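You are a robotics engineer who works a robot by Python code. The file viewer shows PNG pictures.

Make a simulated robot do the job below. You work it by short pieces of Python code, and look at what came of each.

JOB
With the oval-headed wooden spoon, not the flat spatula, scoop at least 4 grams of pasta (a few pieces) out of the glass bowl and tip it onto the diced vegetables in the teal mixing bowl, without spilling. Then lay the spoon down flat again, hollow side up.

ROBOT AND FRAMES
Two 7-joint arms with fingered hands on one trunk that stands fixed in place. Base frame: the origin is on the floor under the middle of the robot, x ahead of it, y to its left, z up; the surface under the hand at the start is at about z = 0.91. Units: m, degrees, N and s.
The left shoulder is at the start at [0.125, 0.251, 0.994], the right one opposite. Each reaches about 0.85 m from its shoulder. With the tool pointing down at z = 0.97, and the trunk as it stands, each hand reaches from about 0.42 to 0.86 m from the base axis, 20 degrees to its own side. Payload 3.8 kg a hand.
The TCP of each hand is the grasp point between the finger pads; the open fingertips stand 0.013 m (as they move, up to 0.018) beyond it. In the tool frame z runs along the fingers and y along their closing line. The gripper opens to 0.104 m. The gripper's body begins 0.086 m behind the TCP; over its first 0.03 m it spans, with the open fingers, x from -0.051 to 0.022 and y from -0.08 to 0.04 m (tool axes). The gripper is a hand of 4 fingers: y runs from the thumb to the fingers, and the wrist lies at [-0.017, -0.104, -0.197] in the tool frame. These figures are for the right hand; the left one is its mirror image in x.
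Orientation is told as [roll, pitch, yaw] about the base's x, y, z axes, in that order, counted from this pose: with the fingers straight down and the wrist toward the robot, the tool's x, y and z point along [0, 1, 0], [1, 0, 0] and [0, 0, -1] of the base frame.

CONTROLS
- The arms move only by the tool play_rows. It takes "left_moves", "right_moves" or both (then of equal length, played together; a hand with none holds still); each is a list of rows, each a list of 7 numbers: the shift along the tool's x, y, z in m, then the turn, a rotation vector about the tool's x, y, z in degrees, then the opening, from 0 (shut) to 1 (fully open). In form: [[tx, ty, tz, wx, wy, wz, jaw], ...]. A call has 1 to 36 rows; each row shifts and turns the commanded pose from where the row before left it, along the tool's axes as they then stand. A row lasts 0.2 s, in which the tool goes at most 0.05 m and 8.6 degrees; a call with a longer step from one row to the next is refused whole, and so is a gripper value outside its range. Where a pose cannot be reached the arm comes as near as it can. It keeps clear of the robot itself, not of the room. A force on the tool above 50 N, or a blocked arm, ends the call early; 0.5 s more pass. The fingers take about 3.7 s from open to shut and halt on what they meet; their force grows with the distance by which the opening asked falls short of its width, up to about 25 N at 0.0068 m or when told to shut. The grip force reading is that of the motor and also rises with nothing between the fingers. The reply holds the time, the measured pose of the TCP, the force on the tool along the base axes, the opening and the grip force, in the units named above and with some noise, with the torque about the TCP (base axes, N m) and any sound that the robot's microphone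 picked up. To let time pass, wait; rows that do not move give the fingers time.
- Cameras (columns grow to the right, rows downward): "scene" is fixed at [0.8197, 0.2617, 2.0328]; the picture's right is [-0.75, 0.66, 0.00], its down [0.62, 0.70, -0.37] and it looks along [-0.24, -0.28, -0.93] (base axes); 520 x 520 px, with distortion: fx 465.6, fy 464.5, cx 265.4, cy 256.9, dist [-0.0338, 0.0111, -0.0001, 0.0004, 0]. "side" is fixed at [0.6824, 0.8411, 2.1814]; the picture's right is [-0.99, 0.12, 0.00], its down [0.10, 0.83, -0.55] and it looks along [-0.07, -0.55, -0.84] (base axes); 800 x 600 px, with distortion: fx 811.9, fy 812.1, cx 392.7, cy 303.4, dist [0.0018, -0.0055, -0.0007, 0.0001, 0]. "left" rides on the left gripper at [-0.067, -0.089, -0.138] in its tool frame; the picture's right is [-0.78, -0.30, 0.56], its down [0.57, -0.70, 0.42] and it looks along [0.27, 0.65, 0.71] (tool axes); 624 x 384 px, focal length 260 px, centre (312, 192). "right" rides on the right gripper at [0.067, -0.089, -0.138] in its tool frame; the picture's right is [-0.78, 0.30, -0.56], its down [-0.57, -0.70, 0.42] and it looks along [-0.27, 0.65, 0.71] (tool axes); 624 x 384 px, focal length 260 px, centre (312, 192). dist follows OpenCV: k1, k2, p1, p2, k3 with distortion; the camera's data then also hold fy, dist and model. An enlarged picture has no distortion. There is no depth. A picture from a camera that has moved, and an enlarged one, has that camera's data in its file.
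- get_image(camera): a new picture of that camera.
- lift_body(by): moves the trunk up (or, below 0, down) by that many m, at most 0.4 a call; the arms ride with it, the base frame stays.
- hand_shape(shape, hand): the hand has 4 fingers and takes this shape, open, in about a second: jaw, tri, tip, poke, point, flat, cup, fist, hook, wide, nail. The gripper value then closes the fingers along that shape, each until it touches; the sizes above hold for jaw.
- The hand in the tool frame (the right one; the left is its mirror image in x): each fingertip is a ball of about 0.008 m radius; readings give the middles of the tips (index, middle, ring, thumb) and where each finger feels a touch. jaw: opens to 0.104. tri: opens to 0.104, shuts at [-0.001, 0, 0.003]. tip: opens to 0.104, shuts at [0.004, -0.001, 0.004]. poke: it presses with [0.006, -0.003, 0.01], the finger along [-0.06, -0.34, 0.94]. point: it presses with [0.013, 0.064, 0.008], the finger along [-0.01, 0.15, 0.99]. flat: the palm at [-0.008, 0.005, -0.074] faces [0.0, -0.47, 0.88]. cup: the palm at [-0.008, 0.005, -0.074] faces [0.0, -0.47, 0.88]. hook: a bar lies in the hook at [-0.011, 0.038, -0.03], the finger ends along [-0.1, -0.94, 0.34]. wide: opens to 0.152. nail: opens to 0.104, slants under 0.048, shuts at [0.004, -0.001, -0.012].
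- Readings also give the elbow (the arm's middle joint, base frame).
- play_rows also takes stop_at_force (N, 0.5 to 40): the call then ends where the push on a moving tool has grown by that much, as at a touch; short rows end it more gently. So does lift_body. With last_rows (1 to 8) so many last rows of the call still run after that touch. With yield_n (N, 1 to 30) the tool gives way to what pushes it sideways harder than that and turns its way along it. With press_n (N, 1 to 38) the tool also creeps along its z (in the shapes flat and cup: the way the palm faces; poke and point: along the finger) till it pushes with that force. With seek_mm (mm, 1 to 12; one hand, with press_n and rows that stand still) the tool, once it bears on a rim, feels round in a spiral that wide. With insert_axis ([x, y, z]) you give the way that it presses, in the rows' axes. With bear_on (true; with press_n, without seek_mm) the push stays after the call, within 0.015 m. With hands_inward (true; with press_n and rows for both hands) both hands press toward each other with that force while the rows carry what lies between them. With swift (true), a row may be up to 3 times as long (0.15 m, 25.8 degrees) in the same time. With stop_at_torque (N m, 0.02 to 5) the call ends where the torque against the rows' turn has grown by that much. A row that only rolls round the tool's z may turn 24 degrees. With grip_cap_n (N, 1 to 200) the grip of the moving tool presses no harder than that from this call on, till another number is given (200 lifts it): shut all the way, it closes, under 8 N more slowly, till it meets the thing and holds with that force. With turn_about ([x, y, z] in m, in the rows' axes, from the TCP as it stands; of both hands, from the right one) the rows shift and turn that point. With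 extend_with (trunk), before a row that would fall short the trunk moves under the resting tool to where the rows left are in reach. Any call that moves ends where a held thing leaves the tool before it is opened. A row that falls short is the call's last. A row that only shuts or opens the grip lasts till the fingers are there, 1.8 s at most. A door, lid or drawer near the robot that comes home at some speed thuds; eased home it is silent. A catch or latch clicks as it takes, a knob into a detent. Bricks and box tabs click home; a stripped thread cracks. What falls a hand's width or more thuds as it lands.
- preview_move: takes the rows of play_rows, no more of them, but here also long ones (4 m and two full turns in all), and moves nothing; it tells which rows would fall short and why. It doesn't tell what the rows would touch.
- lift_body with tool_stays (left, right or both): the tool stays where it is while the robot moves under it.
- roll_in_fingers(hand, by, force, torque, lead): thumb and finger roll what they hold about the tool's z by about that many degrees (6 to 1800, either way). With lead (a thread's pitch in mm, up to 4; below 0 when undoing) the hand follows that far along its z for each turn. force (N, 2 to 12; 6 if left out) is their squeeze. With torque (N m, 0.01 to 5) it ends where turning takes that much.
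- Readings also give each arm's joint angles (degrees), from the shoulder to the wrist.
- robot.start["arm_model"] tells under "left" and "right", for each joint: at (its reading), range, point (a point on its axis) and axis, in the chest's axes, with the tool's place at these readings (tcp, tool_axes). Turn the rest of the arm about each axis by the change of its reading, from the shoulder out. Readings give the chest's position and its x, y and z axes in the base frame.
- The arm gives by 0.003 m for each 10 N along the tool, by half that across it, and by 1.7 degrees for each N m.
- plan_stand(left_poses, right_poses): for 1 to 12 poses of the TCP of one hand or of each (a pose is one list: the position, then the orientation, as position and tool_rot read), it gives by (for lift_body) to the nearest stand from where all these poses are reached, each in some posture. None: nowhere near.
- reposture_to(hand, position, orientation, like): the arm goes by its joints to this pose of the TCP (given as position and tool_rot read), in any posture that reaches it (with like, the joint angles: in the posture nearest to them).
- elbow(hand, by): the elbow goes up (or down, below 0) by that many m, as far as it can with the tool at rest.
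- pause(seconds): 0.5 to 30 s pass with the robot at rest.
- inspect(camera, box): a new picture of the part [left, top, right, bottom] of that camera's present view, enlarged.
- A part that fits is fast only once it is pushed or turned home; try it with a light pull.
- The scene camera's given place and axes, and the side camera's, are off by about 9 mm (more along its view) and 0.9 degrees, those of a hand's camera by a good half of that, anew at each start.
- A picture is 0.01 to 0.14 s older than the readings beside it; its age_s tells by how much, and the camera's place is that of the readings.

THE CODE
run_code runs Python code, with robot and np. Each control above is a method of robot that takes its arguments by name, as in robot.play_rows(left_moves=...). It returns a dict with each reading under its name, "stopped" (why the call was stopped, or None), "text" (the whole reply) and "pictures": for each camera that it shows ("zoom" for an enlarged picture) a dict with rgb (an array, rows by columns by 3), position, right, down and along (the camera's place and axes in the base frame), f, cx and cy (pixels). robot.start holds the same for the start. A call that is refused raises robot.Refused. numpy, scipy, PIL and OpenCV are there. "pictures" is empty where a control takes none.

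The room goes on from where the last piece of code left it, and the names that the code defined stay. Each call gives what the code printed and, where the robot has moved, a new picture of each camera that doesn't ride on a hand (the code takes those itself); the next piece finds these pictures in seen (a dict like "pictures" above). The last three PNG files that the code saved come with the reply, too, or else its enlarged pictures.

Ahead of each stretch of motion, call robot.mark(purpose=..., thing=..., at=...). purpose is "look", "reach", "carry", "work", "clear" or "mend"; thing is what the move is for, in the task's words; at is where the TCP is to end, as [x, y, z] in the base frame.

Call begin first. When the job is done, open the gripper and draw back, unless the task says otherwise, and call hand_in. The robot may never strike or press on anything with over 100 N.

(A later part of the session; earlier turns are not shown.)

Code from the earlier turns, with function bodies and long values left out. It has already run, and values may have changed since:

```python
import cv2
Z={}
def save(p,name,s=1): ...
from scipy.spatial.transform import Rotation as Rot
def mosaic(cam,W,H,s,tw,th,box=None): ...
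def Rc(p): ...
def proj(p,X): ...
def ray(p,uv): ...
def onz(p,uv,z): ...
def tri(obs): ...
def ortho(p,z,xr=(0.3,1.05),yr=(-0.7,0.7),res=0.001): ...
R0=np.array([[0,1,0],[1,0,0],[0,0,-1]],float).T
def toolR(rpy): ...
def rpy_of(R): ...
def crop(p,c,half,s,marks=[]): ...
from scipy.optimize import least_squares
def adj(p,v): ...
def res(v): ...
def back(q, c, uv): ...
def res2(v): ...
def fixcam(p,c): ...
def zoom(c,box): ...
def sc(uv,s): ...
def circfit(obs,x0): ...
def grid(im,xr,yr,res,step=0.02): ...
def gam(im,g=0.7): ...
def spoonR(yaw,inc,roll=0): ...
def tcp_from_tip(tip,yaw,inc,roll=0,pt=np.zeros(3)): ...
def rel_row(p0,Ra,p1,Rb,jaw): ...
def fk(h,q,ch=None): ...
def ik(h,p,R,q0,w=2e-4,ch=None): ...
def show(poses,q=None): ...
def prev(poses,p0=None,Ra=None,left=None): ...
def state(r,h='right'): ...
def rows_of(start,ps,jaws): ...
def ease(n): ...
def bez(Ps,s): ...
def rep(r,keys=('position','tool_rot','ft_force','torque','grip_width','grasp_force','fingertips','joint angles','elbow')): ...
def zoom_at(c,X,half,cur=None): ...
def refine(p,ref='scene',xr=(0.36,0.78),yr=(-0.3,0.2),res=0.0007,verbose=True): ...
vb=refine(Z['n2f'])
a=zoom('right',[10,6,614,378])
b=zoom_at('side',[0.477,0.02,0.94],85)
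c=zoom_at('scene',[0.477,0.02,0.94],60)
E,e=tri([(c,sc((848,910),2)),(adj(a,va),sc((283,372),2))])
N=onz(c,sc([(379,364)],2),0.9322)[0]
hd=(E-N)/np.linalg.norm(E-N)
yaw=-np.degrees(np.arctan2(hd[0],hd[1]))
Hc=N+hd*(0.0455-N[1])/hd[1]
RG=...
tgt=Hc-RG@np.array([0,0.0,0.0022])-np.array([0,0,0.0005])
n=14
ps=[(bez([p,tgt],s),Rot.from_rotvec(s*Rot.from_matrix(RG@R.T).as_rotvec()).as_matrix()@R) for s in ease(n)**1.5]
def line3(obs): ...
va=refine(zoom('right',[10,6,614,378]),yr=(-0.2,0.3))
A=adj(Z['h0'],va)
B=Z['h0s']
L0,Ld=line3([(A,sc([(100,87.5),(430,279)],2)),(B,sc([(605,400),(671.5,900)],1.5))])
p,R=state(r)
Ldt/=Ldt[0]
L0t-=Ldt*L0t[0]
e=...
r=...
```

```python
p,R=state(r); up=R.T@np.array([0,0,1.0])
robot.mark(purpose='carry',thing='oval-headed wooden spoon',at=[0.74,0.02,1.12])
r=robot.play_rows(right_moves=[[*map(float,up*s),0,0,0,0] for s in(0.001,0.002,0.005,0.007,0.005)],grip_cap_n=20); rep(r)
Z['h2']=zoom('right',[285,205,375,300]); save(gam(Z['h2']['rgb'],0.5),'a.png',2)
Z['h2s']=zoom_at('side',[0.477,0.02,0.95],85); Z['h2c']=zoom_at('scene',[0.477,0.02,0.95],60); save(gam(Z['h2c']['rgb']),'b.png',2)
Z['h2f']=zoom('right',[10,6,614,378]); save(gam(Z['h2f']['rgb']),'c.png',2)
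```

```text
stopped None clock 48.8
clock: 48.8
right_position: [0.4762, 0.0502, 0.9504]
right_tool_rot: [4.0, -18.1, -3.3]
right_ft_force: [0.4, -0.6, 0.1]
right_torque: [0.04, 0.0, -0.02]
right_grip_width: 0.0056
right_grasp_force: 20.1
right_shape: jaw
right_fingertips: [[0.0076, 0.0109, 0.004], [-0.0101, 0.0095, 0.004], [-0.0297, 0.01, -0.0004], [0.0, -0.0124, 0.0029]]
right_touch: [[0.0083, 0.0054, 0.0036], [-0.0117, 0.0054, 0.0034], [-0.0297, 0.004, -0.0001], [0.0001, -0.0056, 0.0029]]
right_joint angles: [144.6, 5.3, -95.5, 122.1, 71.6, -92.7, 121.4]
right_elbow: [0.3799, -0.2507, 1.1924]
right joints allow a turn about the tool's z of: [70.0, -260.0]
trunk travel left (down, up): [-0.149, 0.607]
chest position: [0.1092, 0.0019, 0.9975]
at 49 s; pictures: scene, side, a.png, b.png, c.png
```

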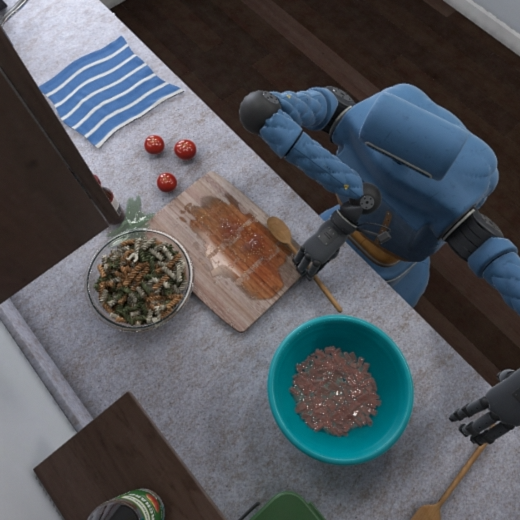

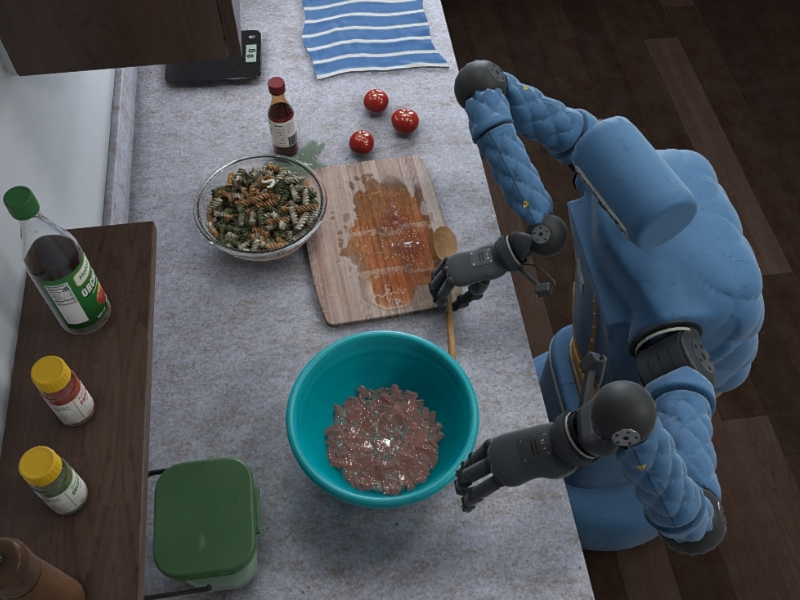

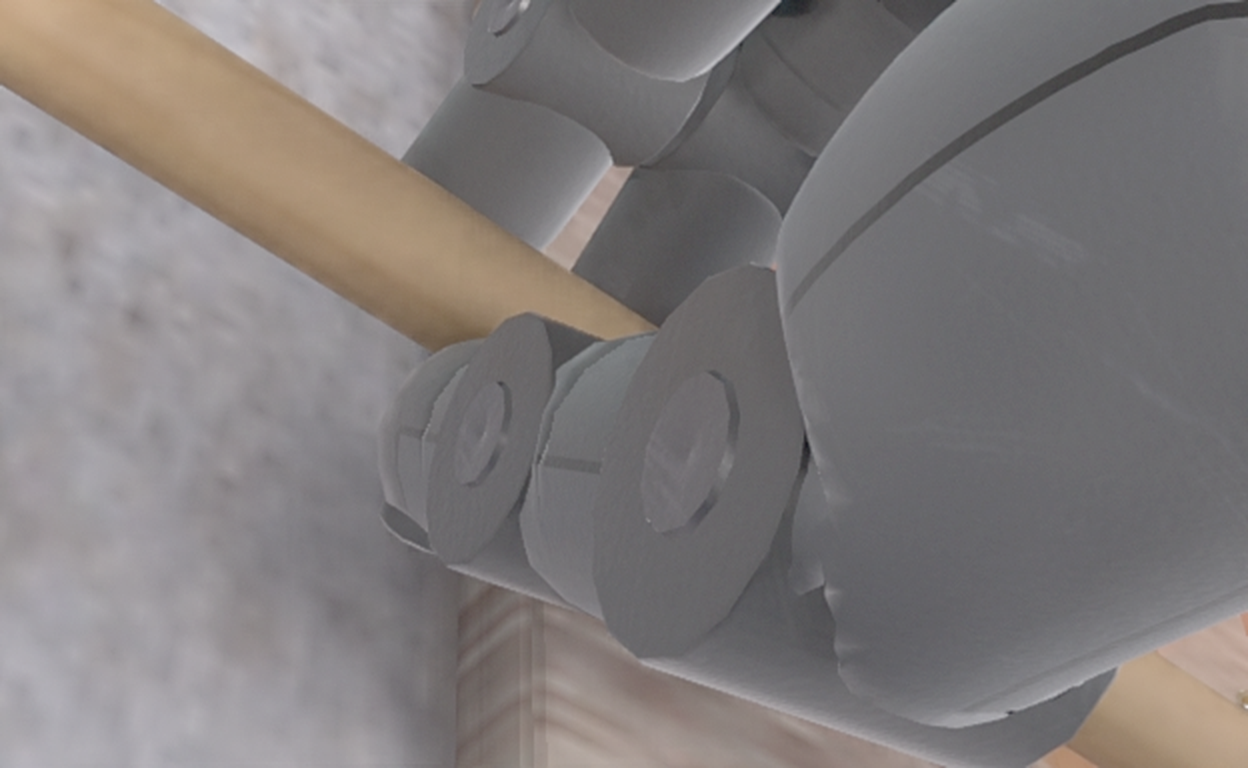

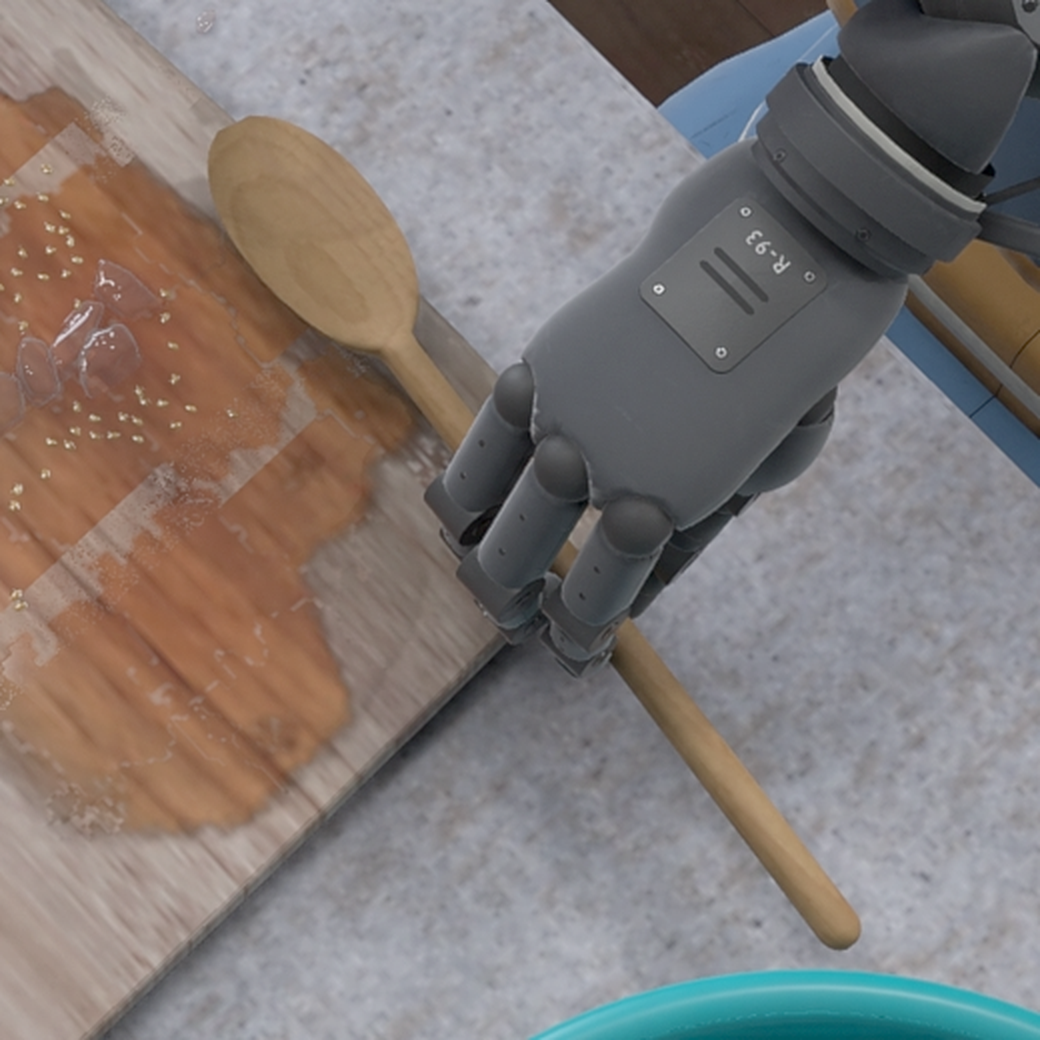

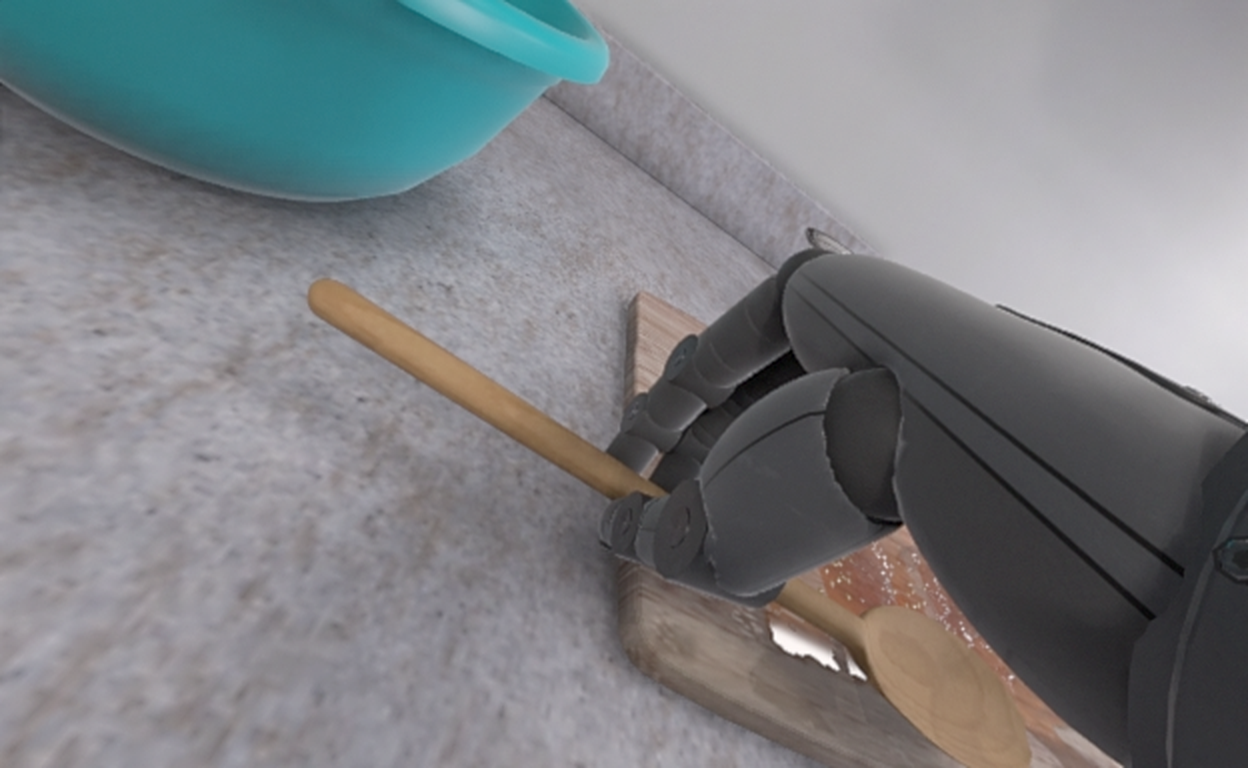

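```python
rh=r
vh=refine(Z['h2f'],yr=(-0.2,0.3))
Z['h2z']=adj(zoom('right',[405,290,545,384]),vh); save(gam(Z['h2z']['rgb']),'a.png',2)
Z['h2sz']=zoom_at('side',[0.46,-0.09,0.955],35); save(gam(Z['h2sz']['rgb']),'b.png',1.5)
Z['h2cz']=zoom_at('scene',[0.46,-0.09,0.955],24); save(gam(Z['h2cz']['rgb']),'c.png',2)
```

```text
n 0 280 shift [ 1.0403 -0.2046  1.8809] [ 0.0663 -0.0815  0.0408] med 0.20786326601032007
at 49 s; pictures: a.png, b.png, c.png
```

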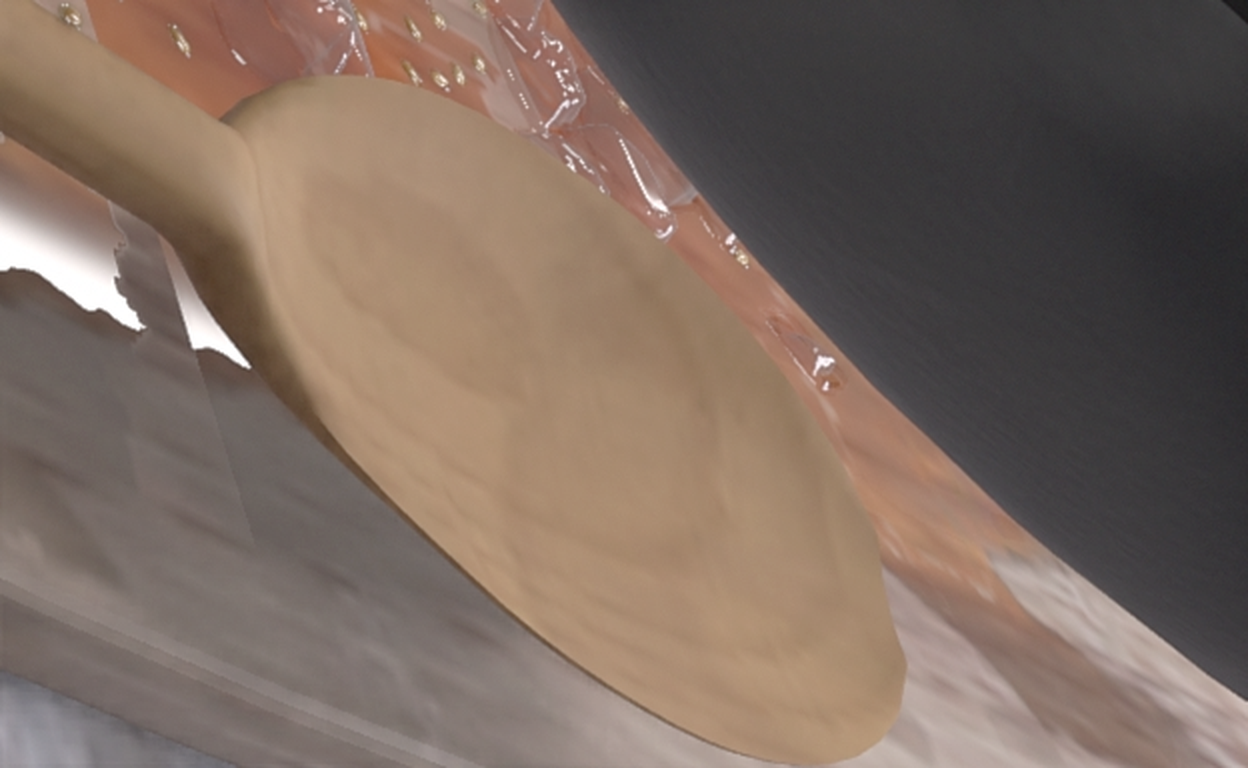

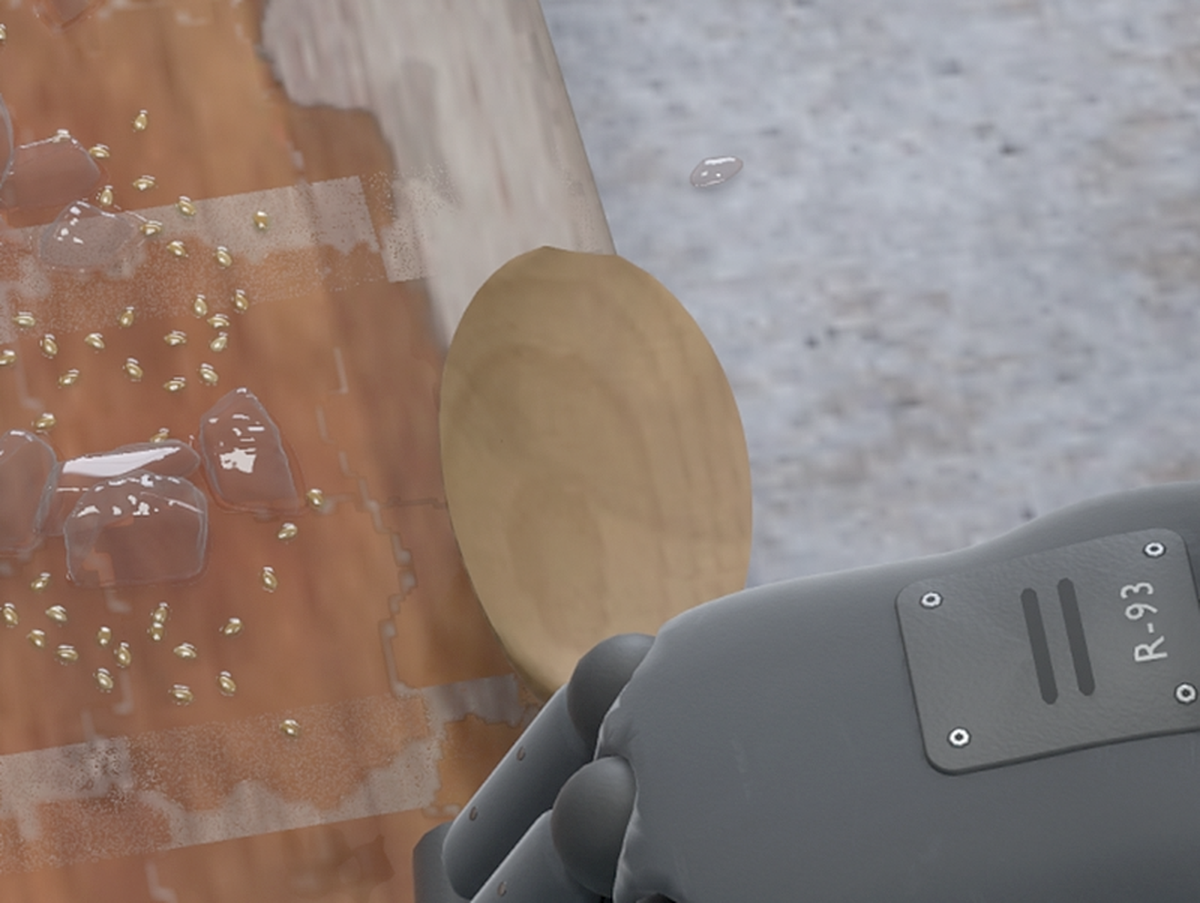

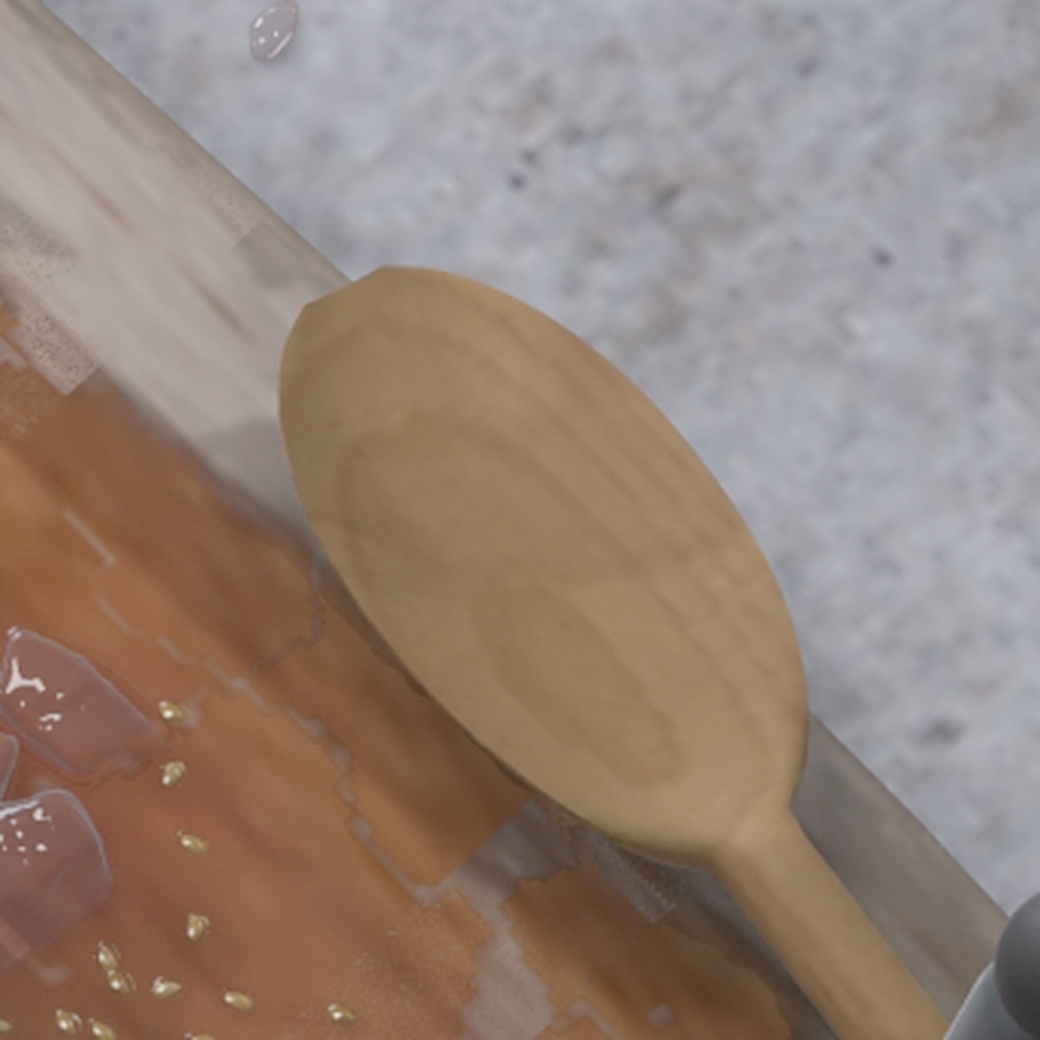

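```python
obs=[(Z['h2z'],sc([(340,75),(450,100),(550,157),(650,235),(750,335),(830,440),(880,555),(900,640),(820,764),(700,735),(600,678),(500,597),(400,505),(320,410),(268,280),(255,170)],2)),
(Z['h2sz'],sc([(500,270),(455,335),(440,420),(452,520),(490,625),(660,283),(715,358),(745,450),(751,530)],1.5)),
(Z['h2cz'],sc([(279,400),(305,510),(370,625),(450,715),(550,795),(640,838),(450,275),(550,320),(650,400),(730,500),(785,610),(807,720)],2))]
def fit_head(obs,x0):
    def f(x):
        R=spoonR(*x[3:6]); o=x[:3]; out=[]
        for q,uv in obs:
            d=ray(q,uv)@R; c0=(q['position']-o)@R
            P=c0+d*(-c0[2]/d[:,2])[:,None]
            w=x[6]*(1+x[8]*P[:,1]/x[7])
            out.append((np.hypot(P[:,0]/w,P[:,1]/x[7])-1)*0.03)
        return np.concatenate(out)
    s=least_squares(f,np.r_[x0,0.0235,0.042,0],x_scale=[.001]*3+[1]*3+[.001,.001,.1]); return s.x,np.abs(s.fun).max()
xh,e=fit_head(obs,[0.46,-0.09,0.956,-6,0,0]); print(xh,e)
obs0=[(Z['spoon_right'],sc([(760,347),(860,337),(980,366),(1080,425),(1145,505),(1060,684),(950,708),(830,684),(730,634),(660,550)],2)),
(Z['spoon_side'],[(295,119),(282,160),(290,205),(312,248),(370,121),(395,160),(406,205),(398,242)]),(Z['spoon_scene'],[(84,102),(95,132),(120,159),(150,178),(125,76),(160,96),(185,126),(194,155)])]
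print(fit_head(obs0,[0.48,-0.172,0.937,0,0,0]))
t1,e1=tri([(Z['h2z'],sc((906,662),2)),(Z['h2sz'],sc((546,246),1.5)),(Z['h2cz'],sc((305,305),2))]); t2,e2=tri([(Z['h2z'],sc((880,740),2)),(Z['h2sz'],sc((616,255),1.5)),(Z['h2cz'],sc((382,266),2))])
print(t1,e1,t2,e2)
E,e=tri([(Z['h2c'],sc((837,926),2)),(adj(Z['h2f'],vh),sc((329,300),2))]); print('end',E,e)
print('neck',tri([(Z['h2z'],sc((190,178),2)),(Z['h2cz'],sc((756,845),2))]))
```

```text
[ 0.4623 -0.0882  0.9563 -6.6143 -1.3858 12.7599  0.0242  0.0418 -0.0017] 0.0011776579673800768
(array([ 0.48  , -0.1724,  0.9367, -0.1871, -1.4948,  4.7057,  0.0239,  0.0428, -0.0089]), np.float64(0.0008168035577596788))
[ 0.4593 -0.1349  0.9511] [4.0, 2.4, 2.9] [ 0.45   -0.1322  0.949 ] [0.9, 1.9, 1.5]
end [0.4908 0.1614 0.9484] [0.3, 0.3]
neck (array([ 0.4678, -0.0448,  0.9522]), [0.8, 0.8])
at 49 s; pictures: none, as the robot has not moved
```

```python
from scipy.spatial import cKDTree
def rimcurve(sh,n=3000):
    t=np.linspace(0,2*np.pi,n); w,l,eg,h,pw=sh
    return np.c_[w*np.sin(t)*(1+eg*np.cos(t)),l*np.cos(t),h*np.abs(np.sin(t))**pw]
def curve_res(q,uv,P):
    c2=proj(q,P); d,i=cKDTree(c2).query(uv); i=np.clip(i,1,len(c2)-2); tg=c2[i+1]-c2[i-1]; tg/=np.linalg.norm(tg,axis=1)[:,None]
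    e=(np.array(uv)-c2[i]); return (e[:,0]*tg[:,1]-e[:,1]*tg[:,0])*np.linalg.norm(P.mean(0)-q['position'])/q['f']
obs1=[(Z['s_right'],None)]
def f(x):
    out=[]
    for k,ob in enumerate((obs,obs0)):
        P=x[6*k:6*k+3]+rimcurve(x[12:17])@spoonR(*x[6*k+3:6*k+6]).T
        for q,uv in ob: out.append(curve_res(q,np.array(uv,float),P))
    return np.r_[np.concatenate(out),(x[16]-1.5)*0.0003]
s=least_squares(f,np.r_[0.4623,-0.0882,0.953,-6.6,0,8,0.48,-0.1724,0.934,0,0,0,0.024,0.042,0,0.003,1.5],x_scale=([.001]*3+[1]*3)*2+[.001,.001,.1,.001,.3],diff_step=None)
print(s.x[:6],s.x[6:12],s.x[12:],np.round(s.fun*1000,1))
xs_=s.x
```

```text
[ 0.4623 -0.0889  0.9558 -6.6567 -0.8347 13.0113] [ 0.4802 -0.1729  0.9365 -0.5786 -2.2711  6.2862] [0.0241 0.0422 0.0176 0.0006 2.6029] [ 0.1 -0.  -0.2 -0.1  0.3  0.7 -0.2 -0.6  0.1 -0.1 -0.2 -0.4  0.4  1.2 -0.4 -1.3 -0.1  0.1 -0.1 -0.3  0.9  0.3  0.2 -0.1 -0.1 -0.2  0.2  0.2  0.   0.2  0.7
 -0.1  0.2  0.3  0.1 -0.   0.2  0.5  0.  -0.7 -0.5  0.2 -0.5  0.5 -0.4 -0.2 -0.7  0.2  0.1 -0.7  0.1 -0.  -0.2  0.5  0.2  0.4  0.6 -0.2  0.2  0.1  0.2  0.3
  0.4  0.3]
at 49 s; pictures: none, as the robot has not moved
```

```python
for u in [(880,548),(906,662),(880,740)]:
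    print(u,tri([(Z['h2z'],sc(u,2)),(Z['h2sz'],sc((546,246),1.5)),(Z['h2cz'],sc((305,305),2))]),tri([(Z['h2z'],sc(u,2)),(Z['h2sz'],sc((616,255),1.5)),(Z['h2cz'],sc((382,266),2))]))
gx,gy=np.meshgrid(np.arange(-0.028,0.028,0.00025),np.arange(-0.046,0.046,0.00025))
msk=(np.hypot(gx/0.0205,gy/0.037)<1); mf=msk.astype(np.float32)
def surf(o,R,x): 
    z=x[0]+x[1]*gx/0.024+x[2]*gy/0.042+x[3]*(gx/0.024)**2+x[4]*(gy/0.042)**2
    return o+np.c_[gx.ravel(),gy.ravel(),z.ravel()*0.001]@R.T
def samp(q,P):
    uv=proj(q,P); from scipy.ndimage import map_coordinates
    return map_coordinates(q['g'],[uv[:,1],uv[:,0]],order=1).reshape(gx.shape).astype(np.float32)
def hp(im):
    bl=lambda s: cv2.GaussianBlur(im*mf,(0,0),s)/np.maximum(cv2.GaussianBlur(mf,(0,0),s),1e-3)
    h=(bl(1.5)-bl(7)); return h/h[msk].std()
out=[]
for keys,o,R in [(('spoon_scene','spoon_side','spoon_right'),np.array([0.4802,-0.1729,0.9365]),spoonR(0,0,0)),(('h2cz','h2sz','h2z'),np.array([0.4623,-0.0889,0.9558]),spoonR(-6.5,0,0))]:
    qs=[dict(Z[k],g=np.log(cv2.cvtColor(Z[k]['rgb'],cv2.COLOR_RGB2GRAY).astype(float).clip(70,255))) for k in keys]
    def f(x):
        P=surf(o,R,x); h=[hp(samp(q,P)) for q in qs]; m2=msk&(gy<0.02)
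        return np.r_[(h[0]-h[1])[m2],(h[0]-h[2])[msk],(h[1]-h[2])[m2]]
    best=min((least_squares(f,[z0,b,1,c_,c_],diff_step=None,loss='soft_l1',max_nfev=25,x_scale=1,jac='3-point') if False else least_squares(f,np.array([z0,b,1,c_,c_],float),jac=lambda x:np.array([(f(x+0.1*e)-f(x-0.1*e))/0.2 for e in np.eye(5)]).T,loss='soft_l1',max_nfev=15) for z0,b,c_ in[(-6,0,6),(-4,3,4),(-7,4,6)]),key=lambda s:s.cost)
    print(best.x,best.cost/len(best.fun),'roll',np.degrees(best.x[1]/24))
    P=surf(o,R,best.x); out.append(np.hstack([np.clip((samp(q,P)-np.median(samp(q,P)[msk]))*700+128,0,255).astype(np.uint8) for q in qs]))
save(np.vstack(out),'a.png',1.8)
```

```text
(880, 548) (array([ 0.4627, -0.13  ,  0.9577]), [0.3, 0.3, 0.4]) (array([ 0.4557, -0.1234,  0.9626]), [3.6, 2.0, 2.5])
(906, 662) (array([ 0.4593, -0.1349,  0.9511]), [4.0, 2.4, 2.9]) (array([ 0.4523, -0.1282,  0.9561]), [0.2, 0.2, 0.2])
(880, 740) (array([ 0.4569, -0.139 ,  0.9437]), [4.9, 4.0, 4.2]) (array([ 0.45  , -0.1322,  0.949 ]), [0.9, 1.9, 1.5])
[-4.6551  2.693  -0.6022  5.8154  4.6923] 0.037254460861876754 roll 6.429146246610521
[-4.9717  5.3092 -0.9985  6.1552  4.5114] 0.07962465065866571 roll 12.674828998699748
at 49 s; pictures: a.png
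```

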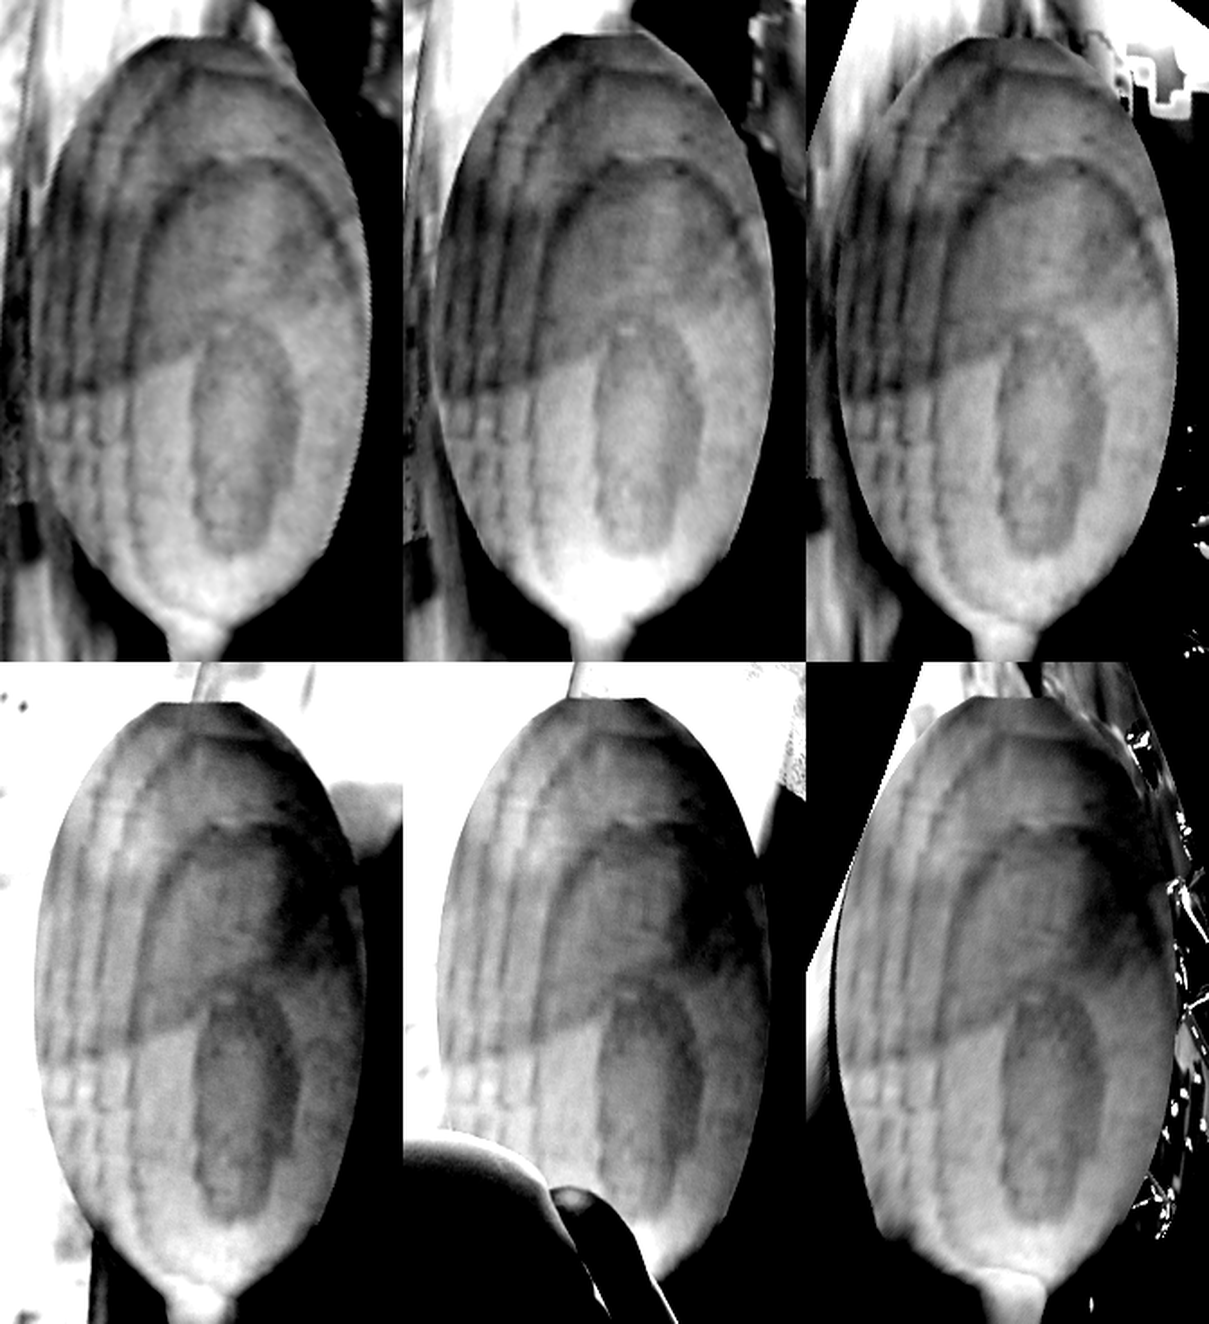

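```python
p,R=state(rh)
Rs=spoonR(-6.5,-1.3,12.7); tipw=np.array([0.4575,-0.1291,0.9566])
T_tip=R.T@(tipw-p); T_R=R.T@Rs; print(T_tip)
def tcp_of(tip,yaw,inc,roll=0,pt=np.zeros(3)):
    Rs=spoonR(yaw,inc,roll); Rt=Rs@T_R.T
    return np.array(tip)-Rs@pt-Rt@T_tip,Rt
def spoon_of(p,R):
    Rs=R@T_R; e=Rot.from_matrix(Rs).as_euler('ZXY',degrees=True); return p+R@T_tip,np.array([e[0],e[1],-e[2]])
GB=np.array([0.8034,-0.1917]); TB=np.array([0.6288,0.2853])
q=Z['wall2']
def hitcyl(q,uv,c,rad,far):
    out=[]
    for d in ray(q,uv):
        o=q['position'][:2]-c; a_=d[:2]@d[:2]; b_=o@d[:2]; t=(-b_+(1 if far else -1)*np.sqrt(b_*b_-a_*(o@o-rad*rad)))/a_; out.append(q['position']+t*d)
    return np.array(out)
q=adj(q,vb)
print('rim top',hitcyl(q,sc([(590,0),(700,133),(850,320)],2),GB,0.122,True))
print('low loose',hitcyl(q,sc([(670,570),(735,605),(600,485),(400,310),(530,515),(350,205),(790,640)],2),GB,0.098,False))
sp=[]
for y in np.linspace(0.002,0.08,14):
    w=0.024*np.sqrt(max(0,1-((y-0.04)/0.0425)**2))
    for x in np.linspace(-w,w,7):
        sp.append([x,y,-0.002-0.0075*np.sqrt(max(0,1-(x/0.024)**2-((y-0.04)/0.0425)**2)),0.002])
for y in np.arange(0.08,0.294,0.003): sp.append([0,y,-0.0033,0.0062])
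sp=np.array(sp)
hs=np.array([[0.008,0.011,0.004,.011],[-0.0105,0.011,0.004,.011],[-0.03,0.010,0,.011],[0,-0.012,0.003,.011],[0.009,0.024,-0.009,.012],[-0.011,0.026,-0.007,.012],[-0.031,0.024,-0.012,.012],[0,-0.026,-0.016,.013],[0.002,-0.04,-0.046,.016],[0.002,-0.04,-0.08,.02],[0.01,0.036,-0.03,.013],[-0.011,0.042,-0.03,.013],[-0.033,0.038,-0.035,.013],[-0.013,0.01,-0.09,.035],[-0.015,-0.04,-0.12,.038],[-0.017,-0.075,-0.15,.04],[-0.017,-0.104,-0.197,.045],[0.07,-0.095,-0.145,.025]])
def clear(p,R):
    out=[]
    for Pts,rad in[(p+(T_tip+sp[:,:3]@T_R.T)@R.T,sp[:,3]),(p+hs[:,:3]@R.T,hs[:,3])]:
        for c,r0,z0,rr in[(GB,0.1215,1.005,0.005),(TB,0.144,1.028,0.009)]:
            out.append((np.hypot(np.linalg.norm(Pts[:,:2]-c,axis=1)-r0,Pts[:,2]-z0)-rr-rad).min()*1000)
    return np.round(out,1)
for k in [(0.757,-0.125,1.02,0,33),(0.757,-0.137,0.997,0,33),(0.756,-0.16,0.985,0,30),(0.755,-0.19,0.981,0,24),(0.754,-0.225,0.981,0,19),(0.753,-0.243,0.986,0,15.5),(0.753,-0.247,1.0,0,10),(0.755,-0.245,1.02,0,3),(0.76,-0.24,1.035,0,-1)]:
    ps_=tcp_of(k[:3],*k[3:]); print(k,ps_[0],rpy_of(ps_[1]),clear(*ps_))
```

```text
[-0.179 -0.006 -0.021]
rim top [[ 0.9247 -0.2052  1.0075]
 [ 0.9117 -0.2478  1.0063]
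 [ 0.8686 -0.2948  1.0072]]
low loose [[ 0.7057 -0.1988  0.9843]
 [ 0.709  -0.2182  0.9858]
 [ 0.7069 -0.1746  0.9874]
 [ 0.7267 -0.1307  0.9826]
 [ 0.7079 -0.1697  0.9757]
 [ 0.7409 -0.1163  0.9862]
 [ 0.7203 -0.2436  0.984 ]]
(0.757, -0.125, 1.02, 0, 33) [0.7549 0.0272 1.1168] [39.1464 -6.037  -0.7751] [ 18.3 140.6 105.8 140.9]
(0.757, -0.137, 0.997, 0, 33) [0.7549 0.0152 1.0938] [39.1464 -6.037  -0.7751] [  5.1 128.6  80.7 140.1]
(0.756, -0.16, 0.985, 0, 30) [ 0.7539 -0.003   1.0737] [36.1297 -6.0692 -0.457 ] [  6.6 116.3  54.4 149.3]
(0.755, -0.19, 0.981, 0, 24) [ 0.7529 -0.0246  1.0528] [30.0958 -6.0836  0.1824] [  7.9 104.6  26.1 165.4]
(0.754, -0.225, 0.981, 0, 19) [ 0.7519 -0.0539  1.0381] [25.0678 -6.0445  0.7139] [  9.6 112.9   5.9 192.1]
(0.753, -0.243, 0.986, 0, 15.5) [ 0.7509 -0.0688  1.0326] [21.5489 -5.9896  1.0828] [ 10.3 119.7   5.2 205.7]
(0.753, -0.247, 1.0, 0, 10) [ 0.7509 -0.0691  1.0297] [16.0209 -5.8582  1.6538] [  9.3 115.3   3.1 205.2]
(0.755, -0.245, 1.02, 0, 3) [ 0.7529 -0.0648  1.0278] [ 8.9899 -5.6129  2.3573] [  9.1 109.8   2.4 184.5]
(0.76, -0.24, 1.035, 0, -1) [ 0.7579 -0.0597  1.0302] [ 4.9752 -5.4348  2.7439] [ 12.7 107.7   6.  173. ]
at 49 s; pictures: none, as the robot has not moved
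```

```python
p,R=state(rh); t_,e_=spoon_of(p,R); k0=np.r_[t_,e_]; print(k0)
k1=np.array([0.757,-0.134,1.004,0,33,0])
n=16
ks=[bez([k0,[0.47,-0.175,1.07,-4,14,7],[0.73,-0.12,1.11,0,30,0],k1],s) for s in ease(n)]
ps=[tcp_of(k[:3],*k[3:]) for k in ks]
cl=np.array([clear(*x) for x in ps]); print(cl.min(0))
rows=rows_of((p,R),ps,0)
pv=robot.preview_move(right_moves=rows)['text']; print(pv)
if pv.startswith('every') and cl.min()>5:
    robot.mark(purpose='carry',thing='oval-headed wooden spoon to the glass bowl',at=list(map(float,ps[-1][0])))
    r=robot.play_rows(right_moves=rows); rep(r); kc=k1
    print(spoon_of(*state(r)))
def look(X,hs_=45,hc_=34):
    a=zoom('right',[10,6,614,378]); save(gam(a['rgb']),'a.png',2)
    b=zoom_at('side',X,hs_); save(gam(b['rgb']),'b.png',1.5)
    c=zoom_at('scene',X,hc_); save(gam(c['rgb']),'c.png',2)
    return a,b,c
a,b,c=look([0.76,-0.18,1.0],55,42)
```

```text
[ 0.4575 -0.1291  0.9566 -6.5    -1.3    12.7   ]
[  9.1  25.5  87.9 101.4]
rows 16 max step 0.0412 m 4.23 deg
every row is in reach
right fingertips at the last pose, as now bent (base frame): [[0.767, 0.027, 1.105], [0.767, 0.012, 1.093], [0.768, -0.005, 1.084], [0.744, 0.021, 1.098]]
stopped None clock 53.0
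clock: 53.0
right_position: [0.7571, 0.0198, 1.1027]
right_tool_rot: [39.1, -6.1, -0.6]
right_ft_force: [1.2, 0.7, 0.2]
right_torque: [0.04, -0.03, 0.0]
right_grip_width: 0.0057
right_grasp_force: 19.6
right_shape: jaw
right_fingertips: [[0.0068, 0.0101, 0.0036], [-0.0101, 0.0095, 0.004], [-0.0297, 0.01, -0.0004], [0.0, -0.0124, 0.0029]]
right_touch: [[0.0078, 0.0061, 0.0032], [-0.0109, 0.0048, 0.0033], [-0.0306, 0.0036, 0.0007], [0.0001, -0.0053, 0.0031]]
right_joint angles: [125.7, 12.7, -76.5, 55.8, 86.6, -59.1, 59.5]
right_elbow: [0.425, -0.2942, 1.1067]
right joints allow a turn about the tool's z of: [40.0, -60.0]
trunk travel left (down, up): [-0.149, 0.607]
chest position: [0.1102, 0.0012, 0.9991]
(array([ 0.7598, -0.1324,  1.006 ]), array([ 0.2107, 32.953 ,  0.0743]))
at 53 s; pictures: scene, side, a.png, b.png, c.png
```

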